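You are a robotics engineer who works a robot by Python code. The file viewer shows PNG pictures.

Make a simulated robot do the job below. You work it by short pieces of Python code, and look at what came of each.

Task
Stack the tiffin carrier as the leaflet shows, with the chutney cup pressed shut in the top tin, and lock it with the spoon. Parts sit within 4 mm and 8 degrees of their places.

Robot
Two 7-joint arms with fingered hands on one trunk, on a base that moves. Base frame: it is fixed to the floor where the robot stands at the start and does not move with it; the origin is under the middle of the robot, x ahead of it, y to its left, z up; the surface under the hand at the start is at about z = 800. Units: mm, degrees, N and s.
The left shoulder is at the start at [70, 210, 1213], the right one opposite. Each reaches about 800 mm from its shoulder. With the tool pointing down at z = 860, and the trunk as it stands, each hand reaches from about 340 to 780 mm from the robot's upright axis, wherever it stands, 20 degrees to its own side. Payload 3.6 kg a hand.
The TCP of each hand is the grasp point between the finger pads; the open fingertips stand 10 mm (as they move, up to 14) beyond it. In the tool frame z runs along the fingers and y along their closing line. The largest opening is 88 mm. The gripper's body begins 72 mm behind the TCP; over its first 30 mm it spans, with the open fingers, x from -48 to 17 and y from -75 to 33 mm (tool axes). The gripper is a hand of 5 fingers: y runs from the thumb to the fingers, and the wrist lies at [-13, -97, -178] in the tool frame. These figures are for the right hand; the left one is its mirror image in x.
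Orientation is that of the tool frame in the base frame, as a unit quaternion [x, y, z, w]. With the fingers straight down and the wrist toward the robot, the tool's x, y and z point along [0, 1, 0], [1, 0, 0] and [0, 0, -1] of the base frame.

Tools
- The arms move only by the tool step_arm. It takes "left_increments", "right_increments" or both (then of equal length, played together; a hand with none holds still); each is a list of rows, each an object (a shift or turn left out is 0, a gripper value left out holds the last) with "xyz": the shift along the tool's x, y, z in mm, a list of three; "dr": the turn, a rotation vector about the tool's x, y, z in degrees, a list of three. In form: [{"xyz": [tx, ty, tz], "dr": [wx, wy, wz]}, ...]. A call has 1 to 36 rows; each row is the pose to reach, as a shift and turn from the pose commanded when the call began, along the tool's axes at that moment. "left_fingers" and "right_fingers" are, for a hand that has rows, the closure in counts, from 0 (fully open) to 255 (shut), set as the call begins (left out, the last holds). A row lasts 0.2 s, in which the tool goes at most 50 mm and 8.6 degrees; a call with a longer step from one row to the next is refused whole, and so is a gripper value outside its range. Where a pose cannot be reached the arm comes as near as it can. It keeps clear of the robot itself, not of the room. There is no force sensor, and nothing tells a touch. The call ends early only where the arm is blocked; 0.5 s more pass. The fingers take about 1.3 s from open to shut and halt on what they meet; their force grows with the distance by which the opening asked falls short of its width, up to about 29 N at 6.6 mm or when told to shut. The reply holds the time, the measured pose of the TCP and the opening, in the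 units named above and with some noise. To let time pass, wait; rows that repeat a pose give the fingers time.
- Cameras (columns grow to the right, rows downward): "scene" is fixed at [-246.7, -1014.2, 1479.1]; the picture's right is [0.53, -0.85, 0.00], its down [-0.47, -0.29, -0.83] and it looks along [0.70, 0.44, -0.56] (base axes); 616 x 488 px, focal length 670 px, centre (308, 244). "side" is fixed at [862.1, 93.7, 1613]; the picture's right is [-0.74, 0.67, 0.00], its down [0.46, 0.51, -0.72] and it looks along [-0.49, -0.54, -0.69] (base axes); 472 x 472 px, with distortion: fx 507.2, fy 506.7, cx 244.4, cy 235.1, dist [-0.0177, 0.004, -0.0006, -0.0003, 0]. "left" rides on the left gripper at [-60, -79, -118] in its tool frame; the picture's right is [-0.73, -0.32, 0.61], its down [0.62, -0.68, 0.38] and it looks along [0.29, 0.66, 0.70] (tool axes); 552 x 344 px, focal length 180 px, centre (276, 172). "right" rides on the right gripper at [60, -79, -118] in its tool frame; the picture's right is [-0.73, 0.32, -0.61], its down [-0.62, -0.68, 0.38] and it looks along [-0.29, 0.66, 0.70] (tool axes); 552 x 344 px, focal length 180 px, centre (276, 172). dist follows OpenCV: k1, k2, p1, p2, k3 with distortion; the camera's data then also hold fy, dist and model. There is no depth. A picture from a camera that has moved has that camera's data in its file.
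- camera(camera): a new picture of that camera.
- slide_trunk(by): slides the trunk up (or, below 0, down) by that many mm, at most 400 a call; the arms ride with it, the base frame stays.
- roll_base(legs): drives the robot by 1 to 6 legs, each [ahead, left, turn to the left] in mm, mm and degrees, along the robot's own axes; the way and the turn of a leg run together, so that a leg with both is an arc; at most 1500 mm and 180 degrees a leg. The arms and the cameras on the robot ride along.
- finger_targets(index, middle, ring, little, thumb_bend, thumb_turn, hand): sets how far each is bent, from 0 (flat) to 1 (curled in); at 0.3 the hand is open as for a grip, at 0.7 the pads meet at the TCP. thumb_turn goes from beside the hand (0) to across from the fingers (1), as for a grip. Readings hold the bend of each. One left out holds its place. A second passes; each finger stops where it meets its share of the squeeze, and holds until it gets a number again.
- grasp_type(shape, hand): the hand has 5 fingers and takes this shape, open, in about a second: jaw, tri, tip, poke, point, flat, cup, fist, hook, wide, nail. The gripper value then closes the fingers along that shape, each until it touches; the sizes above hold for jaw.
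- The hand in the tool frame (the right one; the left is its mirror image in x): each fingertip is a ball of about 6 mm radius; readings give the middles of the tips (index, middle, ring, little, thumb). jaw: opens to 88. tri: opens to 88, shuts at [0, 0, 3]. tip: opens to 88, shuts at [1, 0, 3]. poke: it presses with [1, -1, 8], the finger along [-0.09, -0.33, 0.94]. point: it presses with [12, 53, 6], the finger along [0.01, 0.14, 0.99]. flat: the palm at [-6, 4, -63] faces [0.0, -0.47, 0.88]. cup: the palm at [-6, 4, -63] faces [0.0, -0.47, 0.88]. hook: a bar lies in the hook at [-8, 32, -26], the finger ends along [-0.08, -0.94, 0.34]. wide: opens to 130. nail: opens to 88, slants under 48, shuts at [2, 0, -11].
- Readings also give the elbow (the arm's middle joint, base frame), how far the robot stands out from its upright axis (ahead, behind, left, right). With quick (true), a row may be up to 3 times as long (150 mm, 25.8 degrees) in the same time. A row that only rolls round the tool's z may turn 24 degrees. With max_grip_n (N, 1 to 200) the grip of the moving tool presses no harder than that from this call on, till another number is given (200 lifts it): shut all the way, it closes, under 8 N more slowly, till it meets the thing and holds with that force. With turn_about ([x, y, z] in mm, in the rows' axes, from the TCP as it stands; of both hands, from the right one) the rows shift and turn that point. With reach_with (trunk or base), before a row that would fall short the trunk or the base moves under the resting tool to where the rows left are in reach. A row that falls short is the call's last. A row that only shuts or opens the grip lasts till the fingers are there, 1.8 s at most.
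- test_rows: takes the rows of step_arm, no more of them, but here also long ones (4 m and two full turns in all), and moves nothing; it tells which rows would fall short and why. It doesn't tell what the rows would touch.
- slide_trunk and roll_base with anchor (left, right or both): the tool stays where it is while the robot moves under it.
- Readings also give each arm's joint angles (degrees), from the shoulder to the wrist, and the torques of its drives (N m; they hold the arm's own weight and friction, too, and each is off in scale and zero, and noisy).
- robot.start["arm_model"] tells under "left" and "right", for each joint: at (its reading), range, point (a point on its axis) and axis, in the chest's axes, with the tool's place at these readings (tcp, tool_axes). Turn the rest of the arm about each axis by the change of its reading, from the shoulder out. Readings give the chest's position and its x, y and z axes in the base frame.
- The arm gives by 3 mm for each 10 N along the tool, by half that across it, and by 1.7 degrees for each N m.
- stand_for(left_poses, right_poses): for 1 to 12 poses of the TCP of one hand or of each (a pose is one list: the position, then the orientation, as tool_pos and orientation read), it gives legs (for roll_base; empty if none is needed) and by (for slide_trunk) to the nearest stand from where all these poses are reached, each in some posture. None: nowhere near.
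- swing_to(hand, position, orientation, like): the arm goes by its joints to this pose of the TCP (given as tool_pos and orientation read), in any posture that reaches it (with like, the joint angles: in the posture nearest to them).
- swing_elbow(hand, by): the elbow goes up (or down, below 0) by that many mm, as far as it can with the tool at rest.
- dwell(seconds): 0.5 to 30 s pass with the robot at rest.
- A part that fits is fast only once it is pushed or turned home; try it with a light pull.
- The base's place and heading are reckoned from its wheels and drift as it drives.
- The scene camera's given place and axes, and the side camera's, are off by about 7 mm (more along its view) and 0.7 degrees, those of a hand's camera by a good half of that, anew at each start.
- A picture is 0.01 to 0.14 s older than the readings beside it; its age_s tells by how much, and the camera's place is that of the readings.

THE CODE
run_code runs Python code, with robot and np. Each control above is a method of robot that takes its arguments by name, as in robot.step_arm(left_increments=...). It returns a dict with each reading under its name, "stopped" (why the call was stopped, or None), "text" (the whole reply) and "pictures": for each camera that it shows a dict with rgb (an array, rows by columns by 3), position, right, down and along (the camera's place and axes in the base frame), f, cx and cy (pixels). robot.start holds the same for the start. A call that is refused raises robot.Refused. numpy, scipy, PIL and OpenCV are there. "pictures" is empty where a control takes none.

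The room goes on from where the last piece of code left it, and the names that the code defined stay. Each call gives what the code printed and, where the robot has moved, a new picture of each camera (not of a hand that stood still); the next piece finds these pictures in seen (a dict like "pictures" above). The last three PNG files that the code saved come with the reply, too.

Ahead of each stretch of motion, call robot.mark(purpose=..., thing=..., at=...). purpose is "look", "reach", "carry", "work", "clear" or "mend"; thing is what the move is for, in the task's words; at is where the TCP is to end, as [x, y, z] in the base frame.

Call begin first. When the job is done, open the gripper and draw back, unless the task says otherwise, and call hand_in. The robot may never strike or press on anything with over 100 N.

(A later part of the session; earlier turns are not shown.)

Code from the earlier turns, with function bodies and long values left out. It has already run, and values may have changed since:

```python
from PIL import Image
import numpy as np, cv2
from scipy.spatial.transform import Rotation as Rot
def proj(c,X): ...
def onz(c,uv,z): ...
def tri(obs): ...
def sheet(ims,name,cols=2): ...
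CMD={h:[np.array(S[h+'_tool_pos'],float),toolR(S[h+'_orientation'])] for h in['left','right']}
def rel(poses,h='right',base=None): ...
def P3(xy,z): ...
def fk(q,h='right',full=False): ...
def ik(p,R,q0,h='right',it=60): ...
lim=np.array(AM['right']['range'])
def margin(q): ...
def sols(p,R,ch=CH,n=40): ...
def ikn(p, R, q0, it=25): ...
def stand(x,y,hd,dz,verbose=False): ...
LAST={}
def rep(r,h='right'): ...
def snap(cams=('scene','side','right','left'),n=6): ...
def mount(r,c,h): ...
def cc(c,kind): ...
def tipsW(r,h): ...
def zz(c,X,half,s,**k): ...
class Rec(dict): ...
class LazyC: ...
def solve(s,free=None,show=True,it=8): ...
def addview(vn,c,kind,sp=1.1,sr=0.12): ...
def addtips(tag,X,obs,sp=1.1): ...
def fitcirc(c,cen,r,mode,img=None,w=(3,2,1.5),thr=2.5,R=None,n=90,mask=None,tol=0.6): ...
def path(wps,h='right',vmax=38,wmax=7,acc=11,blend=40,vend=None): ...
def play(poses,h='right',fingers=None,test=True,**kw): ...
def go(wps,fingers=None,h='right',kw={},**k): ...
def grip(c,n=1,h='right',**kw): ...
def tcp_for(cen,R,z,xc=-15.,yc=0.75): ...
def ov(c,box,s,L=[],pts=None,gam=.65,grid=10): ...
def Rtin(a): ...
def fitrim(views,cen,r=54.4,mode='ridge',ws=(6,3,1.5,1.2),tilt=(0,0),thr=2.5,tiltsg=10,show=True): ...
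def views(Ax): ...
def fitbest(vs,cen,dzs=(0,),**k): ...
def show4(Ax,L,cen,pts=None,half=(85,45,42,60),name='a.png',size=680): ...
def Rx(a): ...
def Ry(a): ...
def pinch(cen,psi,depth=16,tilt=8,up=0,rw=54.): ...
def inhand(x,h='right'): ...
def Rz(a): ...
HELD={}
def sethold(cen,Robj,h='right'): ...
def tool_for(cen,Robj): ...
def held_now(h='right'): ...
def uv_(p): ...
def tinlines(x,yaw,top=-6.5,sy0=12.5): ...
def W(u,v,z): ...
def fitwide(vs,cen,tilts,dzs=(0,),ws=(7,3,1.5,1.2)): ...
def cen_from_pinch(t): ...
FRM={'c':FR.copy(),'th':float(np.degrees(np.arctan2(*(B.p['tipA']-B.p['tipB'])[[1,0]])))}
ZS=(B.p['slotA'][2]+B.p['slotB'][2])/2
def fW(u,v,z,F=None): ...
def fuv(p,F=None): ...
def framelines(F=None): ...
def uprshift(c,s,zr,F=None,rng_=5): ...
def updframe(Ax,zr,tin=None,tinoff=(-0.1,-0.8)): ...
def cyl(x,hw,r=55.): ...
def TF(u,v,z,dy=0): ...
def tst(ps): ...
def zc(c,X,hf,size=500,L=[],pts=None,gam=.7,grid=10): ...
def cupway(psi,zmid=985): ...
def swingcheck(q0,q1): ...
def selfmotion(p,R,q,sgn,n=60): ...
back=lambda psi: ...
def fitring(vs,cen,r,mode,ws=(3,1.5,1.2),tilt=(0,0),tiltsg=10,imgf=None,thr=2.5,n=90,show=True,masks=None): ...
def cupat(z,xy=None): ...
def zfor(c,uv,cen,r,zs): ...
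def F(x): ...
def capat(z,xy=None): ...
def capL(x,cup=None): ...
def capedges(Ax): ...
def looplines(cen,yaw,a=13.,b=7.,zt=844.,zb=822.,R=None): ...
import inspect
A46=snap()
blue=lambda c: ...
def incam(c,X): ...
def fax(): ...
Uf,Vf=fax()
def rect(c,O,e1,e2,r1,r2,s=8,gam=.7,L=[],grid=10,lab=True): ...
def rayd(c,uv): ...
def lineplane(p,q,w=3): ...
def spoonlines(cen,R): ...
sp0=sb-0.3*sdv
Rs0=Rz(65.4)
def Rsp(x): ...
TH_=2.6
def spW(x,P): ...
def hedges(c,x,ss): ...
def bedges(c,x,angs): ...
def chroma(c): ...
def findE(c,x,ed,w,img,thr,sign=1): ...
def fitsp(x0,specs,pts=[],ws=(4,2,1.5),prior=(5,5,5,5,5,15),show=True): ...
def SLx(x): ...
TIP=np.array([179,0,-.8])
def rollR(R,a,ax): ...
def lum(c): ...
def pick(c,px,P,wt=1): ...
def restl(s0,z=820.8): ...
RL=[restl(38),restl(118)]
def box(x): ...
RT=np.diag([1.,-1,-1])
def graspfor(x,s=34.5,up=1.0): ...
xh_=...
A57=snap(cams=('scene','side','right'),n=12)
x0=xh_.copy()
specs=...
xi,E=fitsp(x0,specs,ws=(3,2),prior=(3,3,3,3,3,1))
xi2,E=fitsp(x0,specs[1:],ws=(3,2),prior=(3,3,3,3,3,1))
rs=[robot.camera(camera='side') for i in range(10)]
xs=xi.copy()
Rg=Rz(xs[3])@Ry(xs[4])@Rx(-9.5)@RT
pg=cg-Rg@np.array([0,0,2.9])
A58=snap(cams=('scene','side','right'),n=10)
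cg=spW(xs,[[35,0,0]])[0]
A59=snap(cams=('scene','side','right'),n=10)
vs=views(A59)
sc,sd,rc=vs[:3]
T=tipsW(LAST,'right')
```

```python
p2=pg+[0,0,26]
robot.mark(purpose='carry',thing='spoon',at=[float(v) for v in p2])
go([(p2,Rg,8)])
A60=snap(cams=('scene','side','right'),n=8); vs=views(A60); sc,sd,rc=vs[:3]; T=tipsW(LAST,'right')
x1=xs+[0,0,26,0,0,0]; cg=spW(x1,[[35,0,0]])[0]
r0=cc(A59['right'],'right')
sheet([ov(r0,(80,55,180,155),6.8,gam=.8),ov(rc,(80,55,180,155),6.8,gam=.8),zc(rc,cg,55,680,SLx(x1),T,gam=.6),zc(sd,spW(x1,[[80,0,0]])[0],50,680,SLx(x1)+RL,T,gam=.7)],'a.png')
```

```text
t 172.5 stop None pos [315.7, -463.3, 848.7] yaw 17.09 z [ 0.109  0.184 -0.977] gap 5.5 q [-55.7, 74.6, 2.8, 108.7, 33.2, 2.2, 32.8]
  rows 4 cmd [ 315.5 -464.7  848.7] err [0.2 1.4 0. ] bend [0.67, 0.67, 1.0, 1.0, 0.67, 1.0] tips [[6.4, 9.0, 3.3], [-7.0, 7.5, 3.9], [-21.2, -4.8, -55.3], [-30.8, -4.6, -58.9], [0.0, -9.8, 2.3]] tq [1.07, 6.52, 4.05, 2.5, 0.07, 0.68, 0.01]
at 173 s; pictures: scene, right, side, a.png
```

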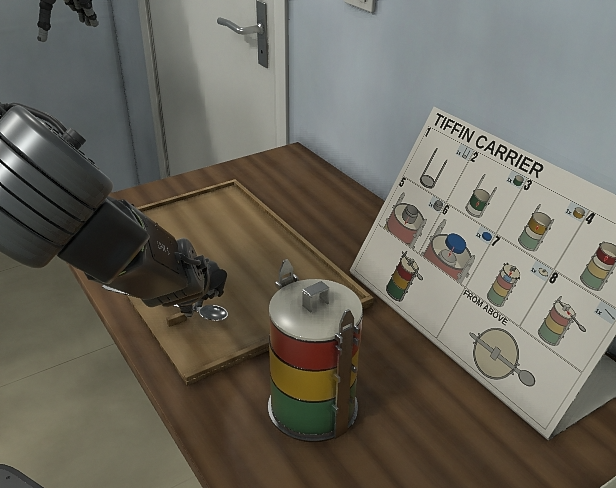

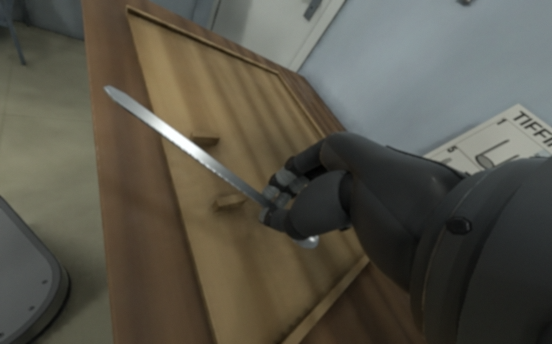

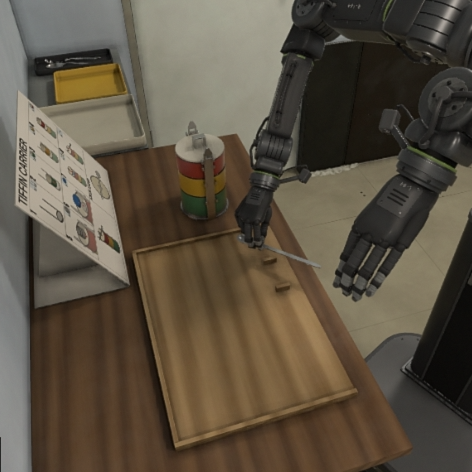

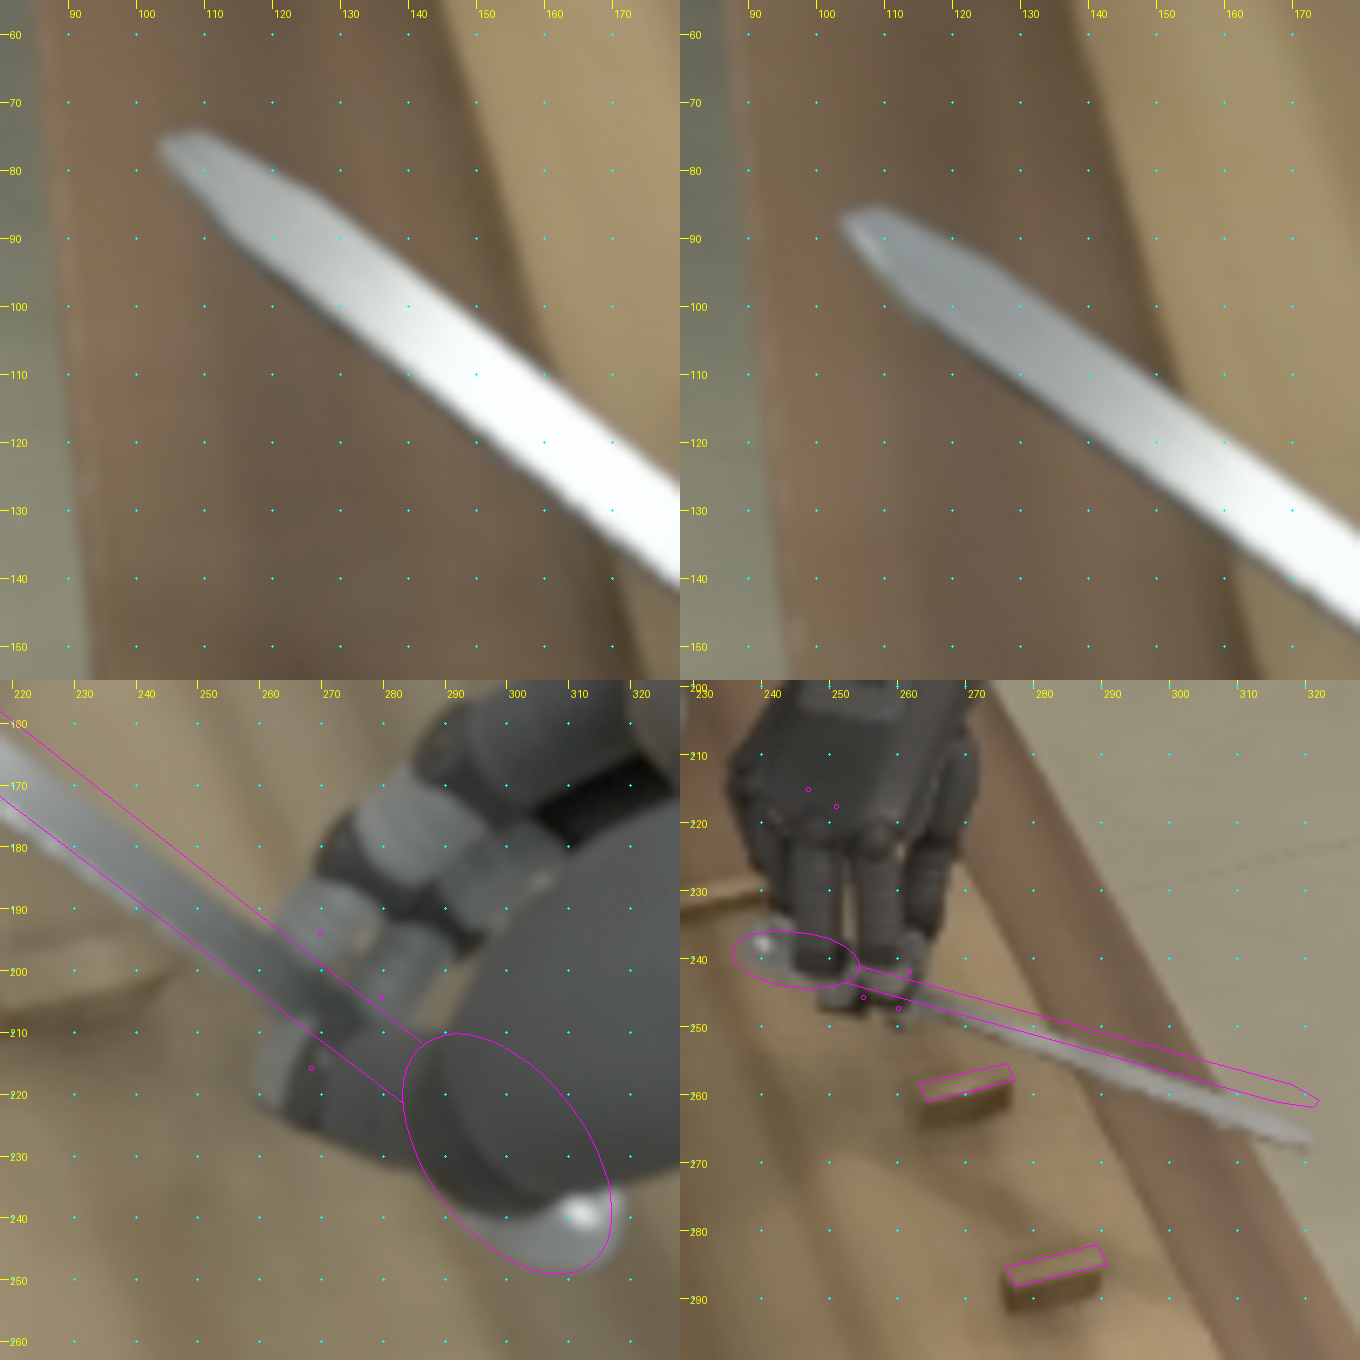

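```python
def fitheld(Ax,x0,use=('right','side','scene'),srange={},prior=(1.5,1.5,1.5,5,8,8),ws=(8,4,2,1.5),pts=[]):
    sp=[]
    for k in use:
        c=cc(Ax[k],k); a,b=srange.get(k,{'right':(52,166),'side':(70,166),'scene':(70,166)}[k])
        if k=='right': sp.append((c,lambda c,x,a=a,b=b:hedges(c,x,np.arange(a,b,4))+tipedges(c,x),chroma(c),4,1,1,1))
        elif k=='side': sp.append((c,lambda c,x,a=a,b=b:hedges(c,x,np.arange(a,b,4)),chroma(c),2,1,.5,1))
        else: sp.append((c,lambda c,x:bedges(c,x,np.arange(70,290,12)),lum(c),5,1,.4,1))
    return fitsp(x0,sp,pts=pts,ws=ws,prior=prior)
def tipedges(c,x):
    out=[]; cu=proj(c,spW(x,[[165,0,-1]]))[0]
    for a,b in [((169,5,-1),(179,2,-1)),((169,-5,-.2),(179,-2,-.8)),((179,2,-.8),(179,-2,-.8))]:
        a,b=np.array(a,float),np.array(b,float); u,v=proj(c,spW(x,[a,b])); t=(v-u)/np.linalg.norm(v-u); n=np.array([t[1],-t[0]]); n*=np.sign(n@((u+v)/2-cu))
        for f in (.35,.5,.65): out.append((a+(b-a)*f,n))
    return out
def inh(x):
    p,R=CMD['right']; Rr=R.T@Rsp(x)@RT.T; e=Rot.from_matrix(RT@R.T@Rsp(x)).as_euler('ZYX',degrees=True)
    print('in hand: neck',(R.T@(spW(x,[[35,0,-1.3]])[0]-p)).round(1),'tip',(R.T@(spW(x,[TIP])[0]-p)).round(1),'ypr',e.round(1))
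r=robot.dwell(seconds=2); rep(r)
A61=snap(cams=('scene','side','right'),n=8); r1=cc(A61['right'],'right')
x1=xs+[0,0,28.5,0,4.5,0]
xj,E=fitheld(A60,x1); inh(xj)
xk,E=fitheld(A61,x1); inh(xk)
vs=views(A61); sc,sd,rc2=vs
sheet([ov(rc,(80,55,180,155),6.8,SLx(xj),gam=.8),ov(r1,(80,55,180,155),6.8,SLx(xk),gam=.8),zc(sc,spW(xk,[[80,0,0]])[0],70,680,SLx(xk),gam=.6),zc(sd,spW(xk,[[80,0,0]])[0],50,680,SLx(xk)+RL,gam=.7)],'a.png')
```

```text
t 174.5 stop None pos [315.6, -463.4, 848.6] yaw 17.09 z [ 0.109  0.184 -0.977] gap 5.5 q [-55.7, 74.6, 2.7, 108.6, 33.2, 2.3, 32.8]
spoon [ 325.52 -495.11  843.6   106.95   -4.15   -8.56] n 128 rms 0.44
in hand: neck [2.4 0.3 4.3] tip [146.1   2.6  14.1] ypr [-0.9  4.1  0.7]
spoon [ 325.51 -495.09  843.54  107.02   -4.09   -8.37] n 128 rms 0.45
in hand: neck [2.4 0.2 4.4] tip [146.1   2.3  14.3] ypr [-0.8  4.1  0.9]
at 175 s; pictures: scene, side, a.png
```

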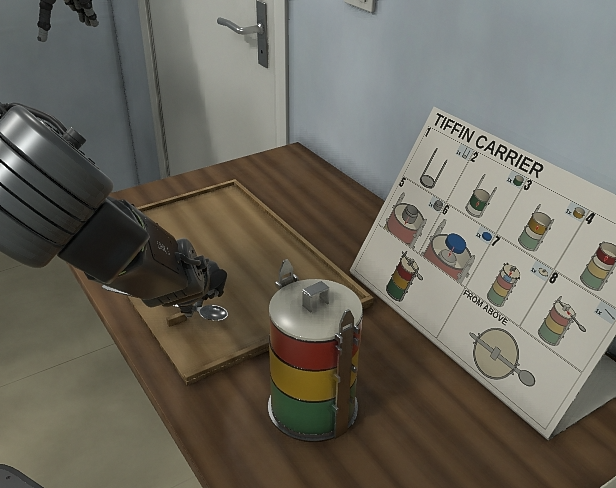

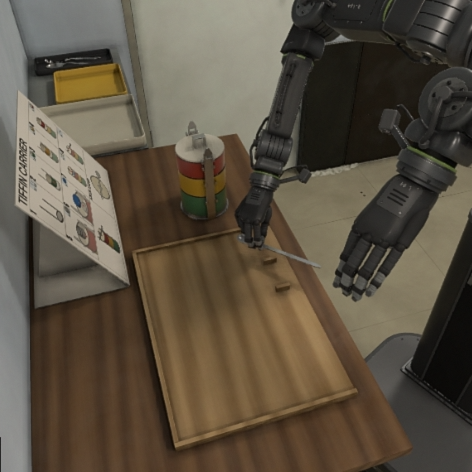

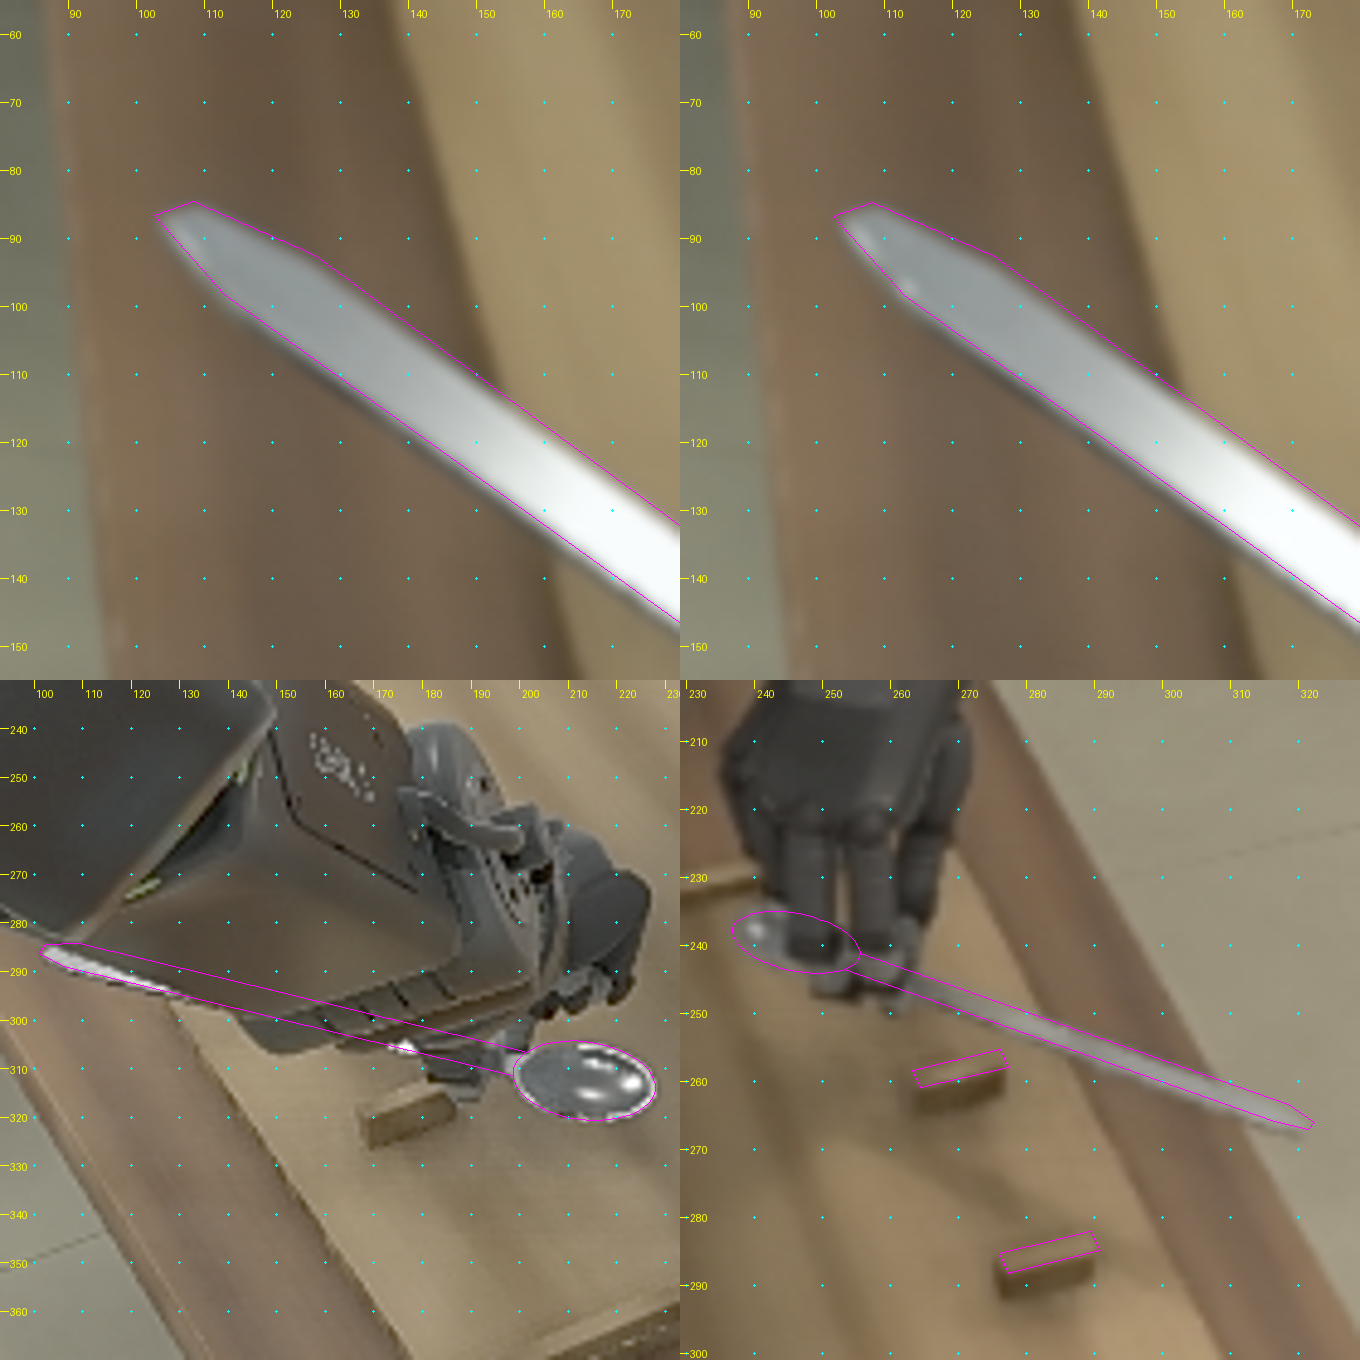

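```python
sethold(xk[:3],Rsp(xk))
def TS(u,vt,z,dyaw=0,pitch=0,roll=0):
    """tool pose that puts the handle's tip (mid-plane) at frame (u,vt,z)"""
    Ro=Rz(FRM['th']+dyaw)@Ry(pitch)@Rx(roll); c=fW(u,vt,z)-Ro@np.array([179,0,-1.3]); return tool_for(c,Ro)
p0,R0=CMD['right']
st=TS(0,-70,ZS); print(st[0],fuv(st[0]),st[1].round(3))
mid=rollR(R0,0,[0,0,1])
w=[(p0+[0,0,70],R0),(TS(-25,245,1032)[0],st[1]),(TS(0,-70,1032)[0],st[1]),(st[0]+[0,0,0],st[1],12)]
ps=path(w,vmax=30,acc=7,wmax=5,blend=30); print(len(ps),tst(ps))
q=np.array(LAST['right_joint angles']); ch=np.array(LAST['chest position'])
for i,(p,R) in enumerate(ps):
    q,e=ik(p-ch,R,q); c=p+R@HELD['c']; Ro=R@HELD['R']; t=c+Ro@TIP
    print(i,q.round(0),round(e,1),'bowl',fuv(c).round(0),c[2].round(0),'tip',fuv(t).round(0),t[2].round(0))
```

```text
[ 208.14692294 -893.2306485   981.72879527] [  -0.26 -216.75] [[ 0.345  0.938  0.041]
 [ 0.936 -0.347  0.061]
 [ 0.072  0.017 -0.997]]
27 every row is in reach
0 [-54.  75.   2. 108.  33.   3.  33.] 0.0 bowl [-34. 197.] 847.0 tip [-144.  337.] 859.0
1 [-61.  76.   8. 110.  34.   2.  34.] 0.0 bowl [-34. 197.] 857.0 tip [-144.  337.] 869.0
2 [-66.  72.  18. 113. -76.   5. 142.] 0.0 bowl [-34. 197.] 875.0 tip [-144.  337.] 887.0
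3 [-66.  64.  26. 117. -93.  15. 156.] 0.0 bowl [-34. 196.] 899.0 tip [-143.  337.] 911.0
4 [ -66.   57.   34.  121. -100.   24.  164.] 0.0 bowl [-33. 183.] 925.0 tip [-133.  331.] 937.0
5 [ -66.   54.   39.  123. -105.   29.  171.] 0.0 bowl [-32. 166.] 941.0 tip [-119.  321.] 952.0
6 [ -56.   44.   42.  124. -110.   44.  172.] 0.0 bowl [-30. 148.] 956.0 tip [-104.  311.] 966.0
7 [ -45.   35.   46.  125. -114.   59.  172.] 0.0 bowl [-29. 131.] 971.0 tip [-89. 300.] 979.0
8 [ -36.   29.   50.  126. -119.   71.  172.] 0.0 bowl [-28. 115.] 987.0 tip [-73. 288.] 993.0
9 [ -28.   25.   54.  127. -124.   81.  172.] 1.2 bowl [-27.  98.] 1002.0 tip [-57. 275.] 1006.0
10 [ -28.   25.   57.  126. -124.   81.  172.] 13.7 bowl [-26.  82.] 1018.0 tip [-41. 260.] 1020.0
11 [ -28.   26.   60.  124. -124.   81.  172.] 21.2 bowl [-24.  58.] 1031.0 tip [-27. 237.] 1030.0
12 [ -29.   30.   62.  119. -121.   81.  172.] 15.0 bowl [-22.  28.] 1033.0 tip [-22. 207.] 1032.0
13 [ -31.   34.   64.  114. -119.   81.  172.] 5.1 bowl [-20.  -2.] 1033.0 tip [-20. 177.] 1032.0
14 [ -31.   37.   66.  108. -118.   81.  169.] 0.0 bowl [-17. -32.] 1033.0 tip [-17. 147.] 1032.0
15 [ -31.   39.   68.  102. -116.   80.  165.] 0.0 bowl [-15. -62.] 1033.0 tip [-15. 117.] 1032.0
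16 [ -31.   42.   69.   95. -114.   80.  160.] 0.0 bowl [-12. -91.] 1033.0 tip [-12.  88.] 1032.0
17 [ -30.   45.   70.   87. -112.   80.  155.] 0.0 bowl [ -10. -121.] 1033.0 tip [-10.  58.] 1032.0
18 [ -30.   49.   71.   78. -110.   79.  149.] 0.0 bowl [  -8. -151.] 1033.0 tip [-8. 28.] 1032.0
19 [ -29.   53.   72.   68. -109.   78.  143.] 0.0 bowl [  -5. -181.] 1033.0 tip [-5. -2.] 1032.0
20 [ -27.   58.   71.   56. -107.   78.  136.] 0.0 bowl [  -3. -211.] 1033.0 tip [ -3. -32.] 1032.0
21 [ -24.   65.   69.   42. -105.   76.  128.] 0.0 bowl [  -1. -236.] 1031.0 tip [ -1. -57.] 1031.0
22 [ -18.   69.   63.   30. -103.   74.  121.] 0.0 bowl [  -0. -248.] 1017.0 tip [ -0. -69.] 1017.0
23 [ -15.   69.   60.   26. -103.   72.  118.] 0.0 bowl [  -0. -249.] 1004.0 tip [ -0. -70.] 1004.0
24 [ -11.   70.   57.   22. -103.   71.  116.] 0.0 bowl [  -0. -249.] 992.0 tip [ -0. -70.] 992.0
25 [  -5.   71.   52.   16. -103.   70.  112.] 0.0 bowl [  -0. -249.] 982.0 tip [ -0. -70.] 981.0
26 [   0.   72.   50.   11. -104.   69.  109.] 0.3 bowl [  -0. -249.] 979.0 tip [ -0. -70.] 978.0
at 175 s; pictures: scene, side
```

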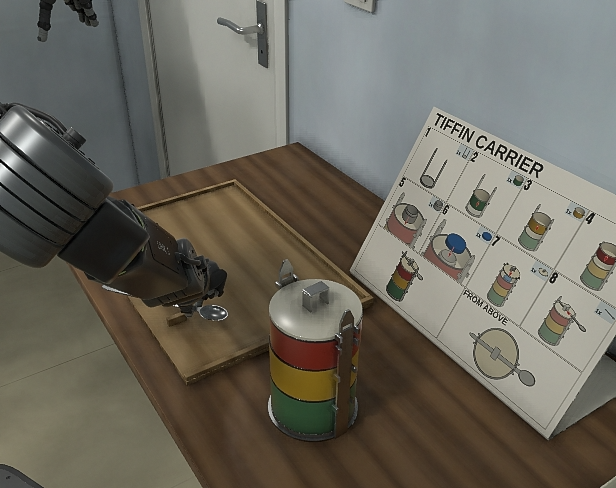

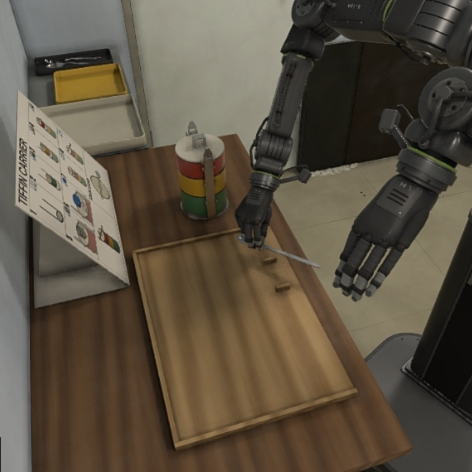

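```python
r=robot.test_rows(right_increments=rel(ps[:6])); print({k:v for k,v in r.items() if k!='pictures'})
def ikw(p,R,q0,W,it=80):
    q=np.array(q0,float)
    for k in range(it):
        pos,Rt,J,Pp=fk(q,'right',True); e=np.r_[p-pos,200*Rot.from_matrix(R@Rt.T).as_rotvec()]
        if np.linalg.norm(e)<0.05: break
        Jm=np.vstack([np.cross(J,pos-Pp).T,200*J.T])*W; dq=np.degrees(W*(Jm.T@np.linalg.solve(Jm@Jm.T+100*np.eye(6),e))); dq*=min(1,2/max(1e-9,np.abs(dq).max())); q=np.clip(q+dq,lim[:,0],lim[:,1])
    return q,np.linalg.norm(e)
def trace(ps,ch,q):
    for i,(p,R) in enumerate(ps):
        q,e=ikw(p-ch,R,q,np.ones(7)); c=p+R@HELD['c']; Ro=R@HELD['R']; t=c+Ro@TIP
        print(i,q.round(0),round(e,1),'bowl',fuv(c).round(0),c[2].round(0),'tip',fuv(t).round(0),t[2].round(0))
    return q
Rl=st[1]; Rm=Rz(22)@Rl
w=[(p0+[0,0,14],Rm),(fW(-30,190,925),Rl),(fW(-10,110,1040),Rl),(TS(0,30,1032)[0],Rl)]
ps=path(w,vmax=30,acc=7,wmax=5,blend=30); print(len(ps),tst(ps))
q=trace(ps,ch,np.array(LAST['right_joint angles']))
q=trace([TS(0,-70,1032),st,TS(0,0,ZS),TS(0,68,ZS)],ch-100*Vf,q)
```

```text
{'stopped': None, 'text': 'every row is in reach\nright fingertips at the last pose, as now bent (base frame): [[320.0, -485.0, 944.0], [321.0, -499.0, 942.0], [305.0, -523.0, 997.0], [306.0, -534.0, 999.0], [302.0, -495.0, 943.0]]', 'every row is in reach': '', 'right fingertips at the last pose, as now bent (base frame)': [[320.0, -485.0, 944.0], [321.0, -499.0, 942.0], [305.0, -523.0, 997.0], [306.0, -534.0, 999.0], [302.0, -495.0, 943.0]]}
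25 every row is in reach
0 [-53.  75.   0. 108.  33.   2.  33.] 0.0 bowl [-34. 197.] 844.0 tip [-144.  338.] 856.0
1 [-54.  74.   2. 109.  33.  -1.  33.] 0.0 bowl [-35. 196.] 845.0 tip [-141.  340.] 856.0
2 [-54.  71.   5. 111.  33.  -5.  33.] 0.0 bowl [-36. 195.] 848.0 tip [-136.  344.] 857.0
3 [-54.  68.   7. 113.  33. -12.  34.] 0.0 bowl [-38. 194.] 851.0 tip [-128.  348.] 858.0
4 [-53.  64.   9. 116.  31. -20.  35.] 0.0 bowl [-40. 193.] 855.0 tip [-119.  353.] 859.0
5 [-52.  61.  11. 119.  29. -27.  37.] 0.0 bowl [-41. 190.] 862.0 tip [-107.  356.] 862.0
6 [-53.  59.  15. 121.  28. -33.  40.] 0.0 bowl [-39. 184.] 874.0 tip [-92. 355.] 873.0
7 [-53.  57.  18. 123.  28. -37.  43.] 0.0 bowl [-37. 176.] 887.0 tip [-75. 351.] 887.0
8 [-53.  55.  22. 125.  28. -42.  45.] 0.0 bowl [-34. 169.] 901.0 tip [-57. 346.] 900.0
9 [-53.  54.  25. 127.  28. -46.  48.] 0.0 bowl [-31. 160.] 917.0 tip [-39. 339.] 916.0
10 [-57.  54.  32. 128.  32. -49.  48.] 0.0 bowl [-27. 145.] 940.0 tip [-27. 324.] 940.0
11 [-61.  54.  41. 129.  39. -49.  44.] 0.0 bowl [-22. 129.] 964.0 tip [-22. 308.] 963.0
12 [-64.  54.  48. 129.  46. -50.  39.] 0.0 bowl [-18. 112.] 988.0 tip [-18. 291.] 987.0
13 [-66.  53.  55. 128.  53. -52.  34.] 0.0 bowl [-14.  96.] 1011.0 tip [-14. 275.] 1010.0
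14 [-66.  52.  61. 126.  60. -54.  27.] 0.0 bowl [-11.  75.] 1031.0 tip [-11. 254.] 1030.0
15 [-66.  51.  64. 121.  66. -54.  20.] 0.0 bowl [-8. 47.] 1037.0 tip [ -8. 226.] 1036.0
16 [-66.  50.  65. 116.  70. -54.  13.] 0.0 bowl [-7. 18.] 1036.0 tip [ -7. 197.] 1035.0
17 [-66.  50.  67. 111.  75. -53.   6.] 0.0 bowl [ -6. -11.] 1036.0 tip [ -6. 168.] 1035.0
18 [-66.  51.  68. 105.  79. -53.  -1.] 0.0 bowl [ -5. -40.] 1035.0 tip [ -5. 139.] 1034.0
19 [-65.  52.  68.  99.  84. -54.  -8.] 0.0 bowl [ -3. -69.] 1035.0 tip [ -3. 110.] 1034.0
20 [-63.  53.  69.  92.  87. -55. -15.] 0.0 bowl [ -2. -97.] 1034.0 tip [-2. 82.] 1033.0
21 [-62.  54.  69.  86.  90. -56. -20.] 0.0 bowl [  -1. -120.] 1034.0 tip [-1. 59.] 1033.0
22 [-61.  56.  69.  81.  92. -57. -24.] 0.0 bowl [  -1. -136.] 1034.0 tip [-1. 43.] 1033.0
23 [-60.  57.  69.  78.  93. -58. -26.] 0.0 bowl [  -0. -146.] 1033.0 tip [-0. 33.] 1033.0
24 [-60.  57.  69.  77.  94. -58. -27.] 0.0 bowl [  -0. -149.] 1033.0 tip [-0. 30.] 1032.0
0 [-60.  57.  69.  77.  94. -58. -27.] 0.0 bowl [  -0. -249.] 1033.0 tip [ -0. -70.] 1032.0
1 [-55.  56.  59.  73.  95. -52. -32.] 0.0 bowl [  -0. -249.] 979.0 tip [ -0. -70.] 978.0
2 [-61.  53.  58.  92.  85. -46. -14.] 0.0 bowl [  -0. -179.] 979.0 tip [0. 0.] 978.0
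3 [-63.  52.  55. 106.  72. -45.   5.] 0.0 bowl [  -0. -111.] 979.0 tip [-0. 68.] 978.0
at 175 s; pictures: scene, side
```

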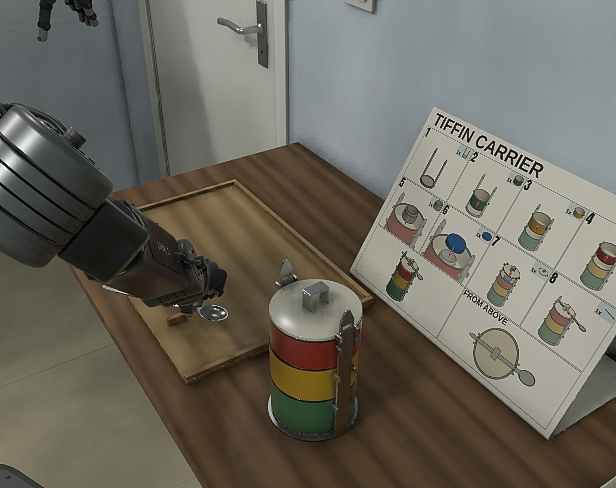

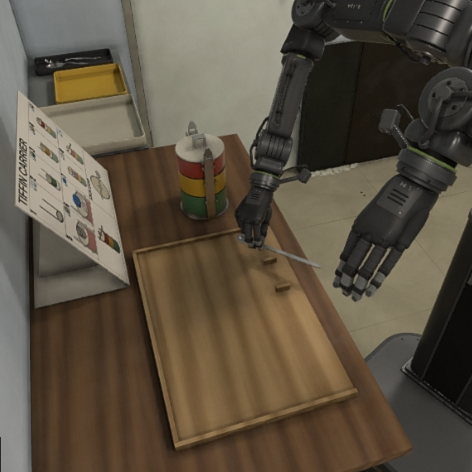

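```python
end=TS(0,30,1032)[0]
w=[(p0+[0,0,14],Rm),(fW(-30,195,925),Rl),(fW(-10,138,1042),Rl),(end,Rl)]
ps=path(w,vmax=30,acc=7,wmax=5,blend=30); print(len(ps),tst(ps))
robot.mark(purpose='carry',thing='spoon',at=[float(v) for v in end])
play(ps)
A62=snap(cams=('scene','side','right'),n=8); vs=views(A62); sc,sd,rc=vs
def xheld():
    c,Ro=held_now(); return np.r_[c,Rot.from_matrix(Ro).as_euler('ZYX',degrees=True)]
x1=xheld(); print(x1)
sheet([ov(r1,(80,55,180,155),6.8,gam=.8),ov(rc,(80,55,180,155),6.8,SLx(x1),gam=.8),zc(sc,spW(x1,[[80,0,0]])[0],90,680,SLx(x1)+framelines(),gam=.6),zc(sd,spW(x1,[[100,0,-20]])[0],55,680,SLx(x1)+framelines(),gam=.9)],'a.png')
```

```text
25 every row is in reach
t 180.1 stop None pos [244.7, -801.2, 1036.3] yaw -20.18 z [ 0.045  0.065 -0.997] gap 0.1 q [-44.7, 52.8, 69.7, 78.0, 81.6, -68.7, -27.6]
  rows 25 cmd [ 244.2 -800.  1036.2] err [ 0.5 -1.2  0.1] bend [0.71, 0.71, 0.96, 0.97, 0.7, 1.0] tips [[7.3, 3.7, 3.3], [-7.1, 3.0, 3.6], [-21.6, -6.7, -46.5], [-31.2, -7.0, -52.8], [0.1, -3.9, 1.9]] tq [-1.44, 10.24, 5.06, 3.24, 0.22, 0.46, 0.02]
[ 232.80318035 -830.12903495 1033.3          68.87490455    0.            0.        ]
at 180 s; pictures: scene, right, side, a.png
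```

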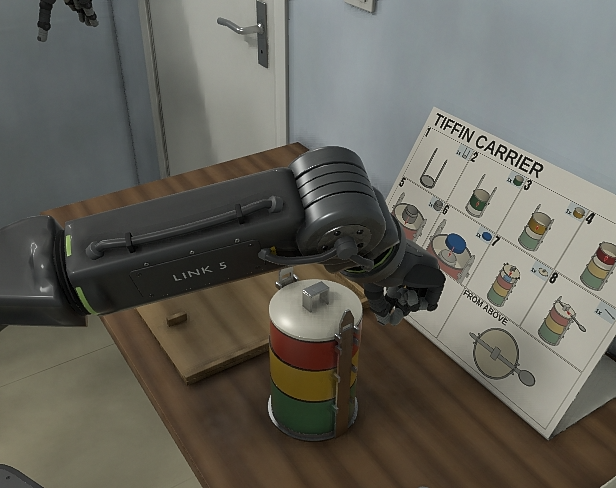

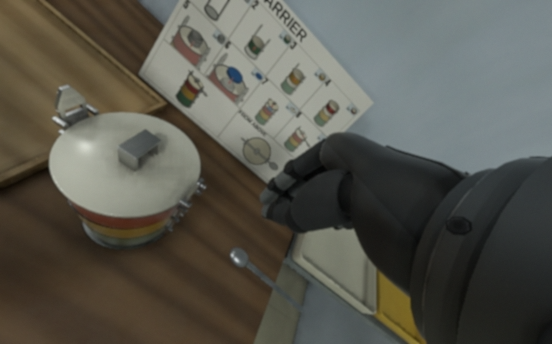

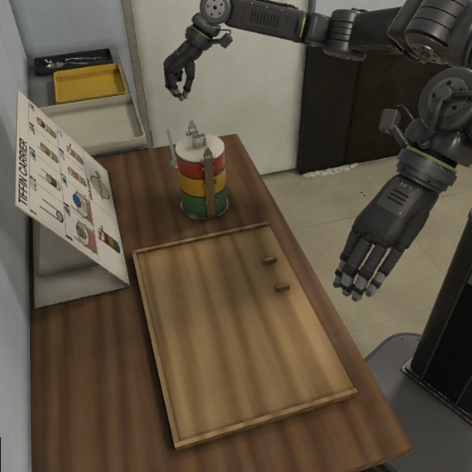

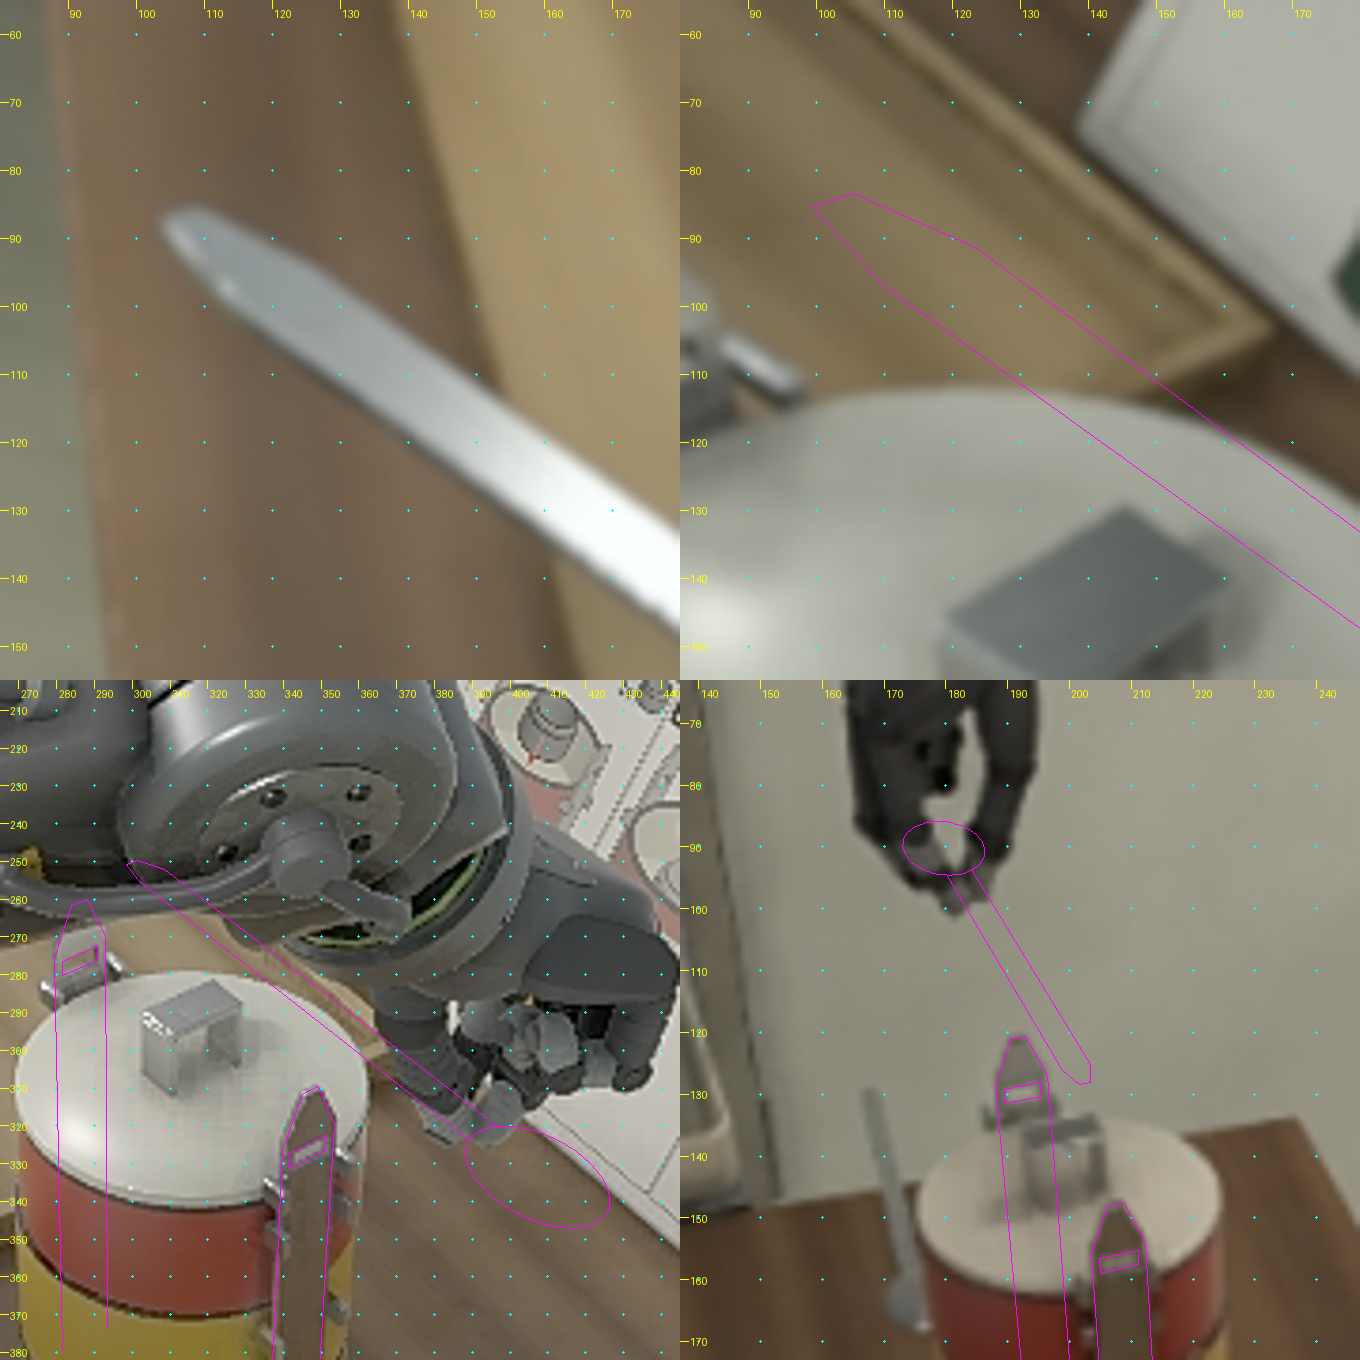

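```python
A63=snap(cams=('scene','side','right'),n=12); vs=views(A63); sc,sd,rc=vs
b=tri([rc,sd],[(239,257),(174,163.5)]) if False else None
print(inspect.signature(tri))
sheet([ov(rc,(215,230,325,340),680/110,gam=.7),ov(sd,(150,120,210,180),680/60,gam=.8),ov(rc,(30,70,230,270),680/200,framelines(),gam=.8),ov(sc,(396,388,616,488),680/220,gam=.7)],'a.png')
for z in (801,808): 
    for c,px in [(rc,(239,257)),(sd,(174,163.5)),(rc,(302,308)),(sd,(168,129))]:
        X=onz(c,px,z); print(z,px,X.round(1),fuv(X).round(1))
for px in [(290,255),(255,340)]: print('edge',onz(rc,px,800).round(0),fuv(onz(rc,px,800)).round(0))
for px in [(152,148),(236,134)]: print('edge',onz(sd,px,800).round(0),fuv(onz(sd,px,800)).round(0))
```

```text
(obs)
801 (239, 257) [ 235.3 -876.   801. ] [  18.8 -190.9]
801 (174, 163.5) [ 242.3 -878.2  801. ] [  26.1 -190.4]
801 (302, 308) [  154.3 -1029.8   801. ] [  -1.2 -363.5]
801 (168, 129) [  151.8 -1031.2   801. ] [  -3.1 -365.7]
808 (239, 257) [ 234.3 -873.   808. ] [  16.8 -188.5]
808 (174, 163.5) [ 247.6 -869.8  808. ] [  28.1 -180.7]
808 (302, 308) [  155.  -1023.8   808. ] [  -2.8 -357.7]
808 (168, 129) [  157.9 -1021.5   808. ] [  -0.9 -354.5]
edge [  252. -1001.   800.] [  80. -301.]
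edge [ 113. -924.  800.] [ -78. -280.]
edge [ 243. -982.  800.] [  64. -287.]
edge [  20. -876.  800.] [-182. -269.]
at 180 s; pictures: a.png
```

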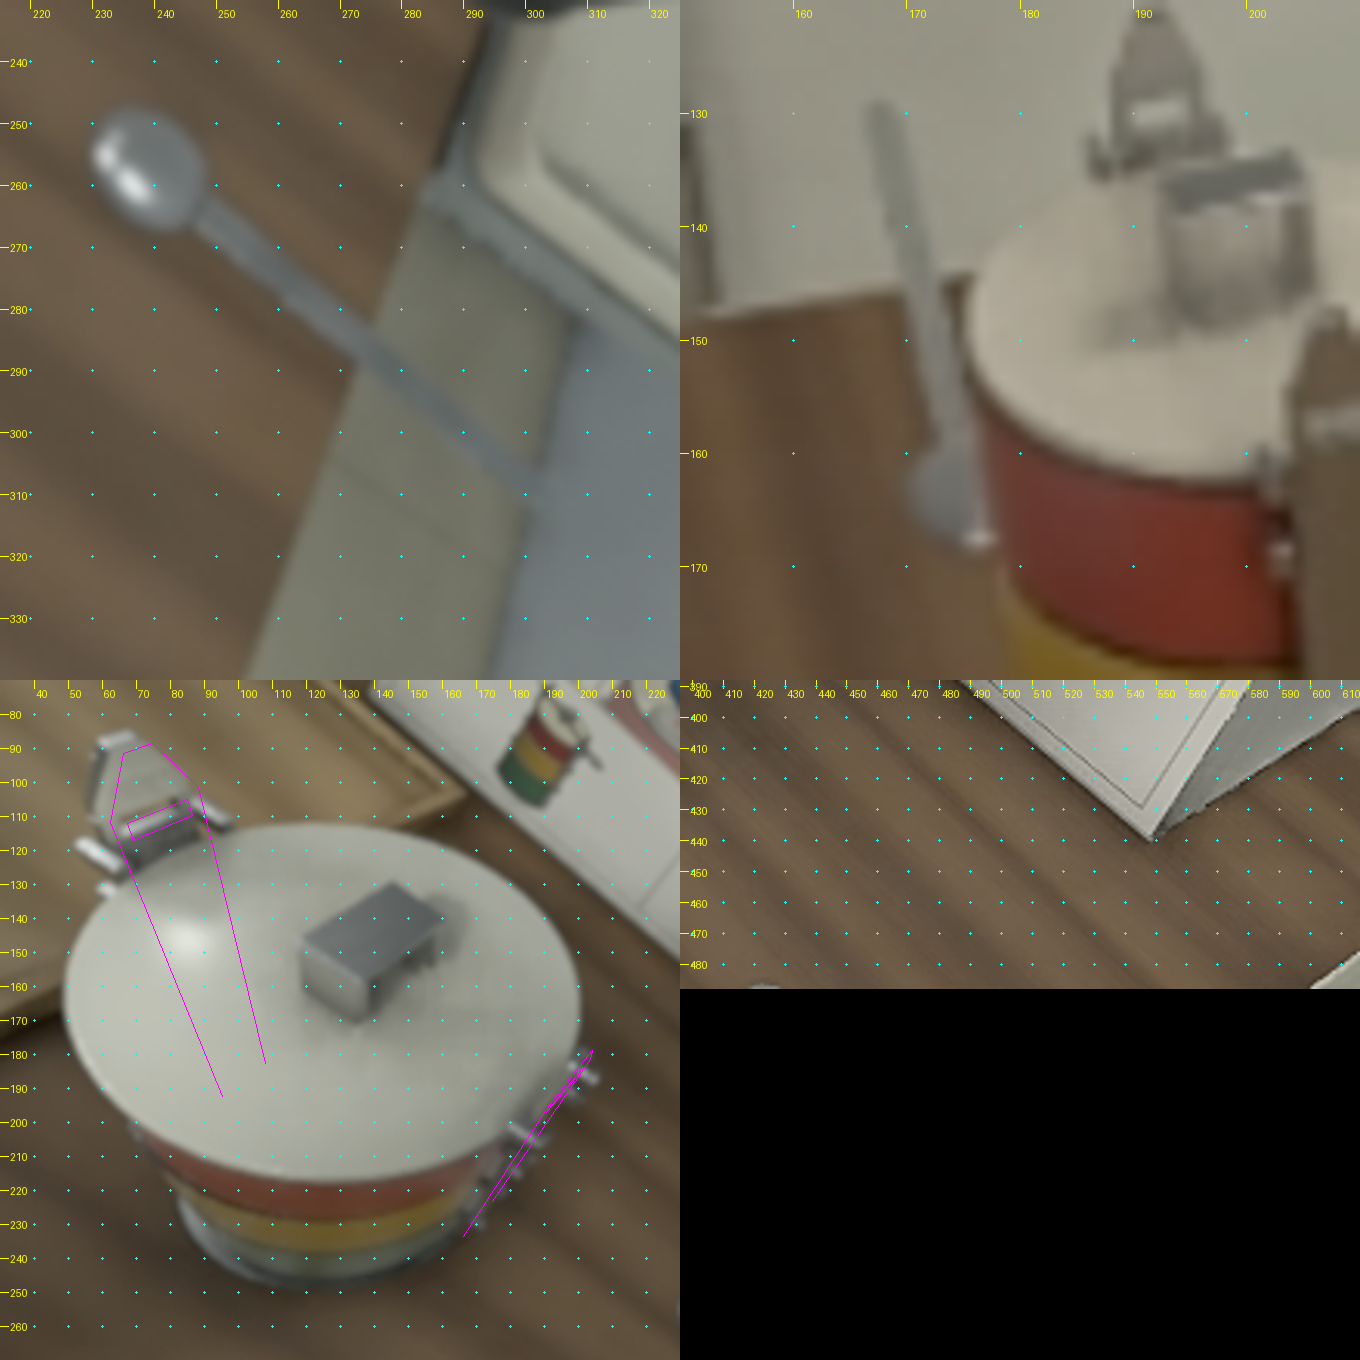

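```python
im=Image.fromarray(A63['right']['rgb']).crop((200,150,552,344)); 
sheet([ov(rc,(250,200,450,344),3.4,gam=.6),ov(sd,(0,30,200,174),3.4,gam=.7),ov(sd,(200,0,472,200),2.5,gam=.6),ov(cc(A46['side'],'side'),(270,300,472,472),3.2,gam=.6)],'a.png')
print('scene cam in side picture',proj(sd,sc['position']),proj(sd,P3(sc['position'][:2],0)))
```

```text
scene cam in side picture [[ 277.15321124 -167.60874093]] [[263.3879395  256.06080431]]
at 180 s; pictures: a.png
```

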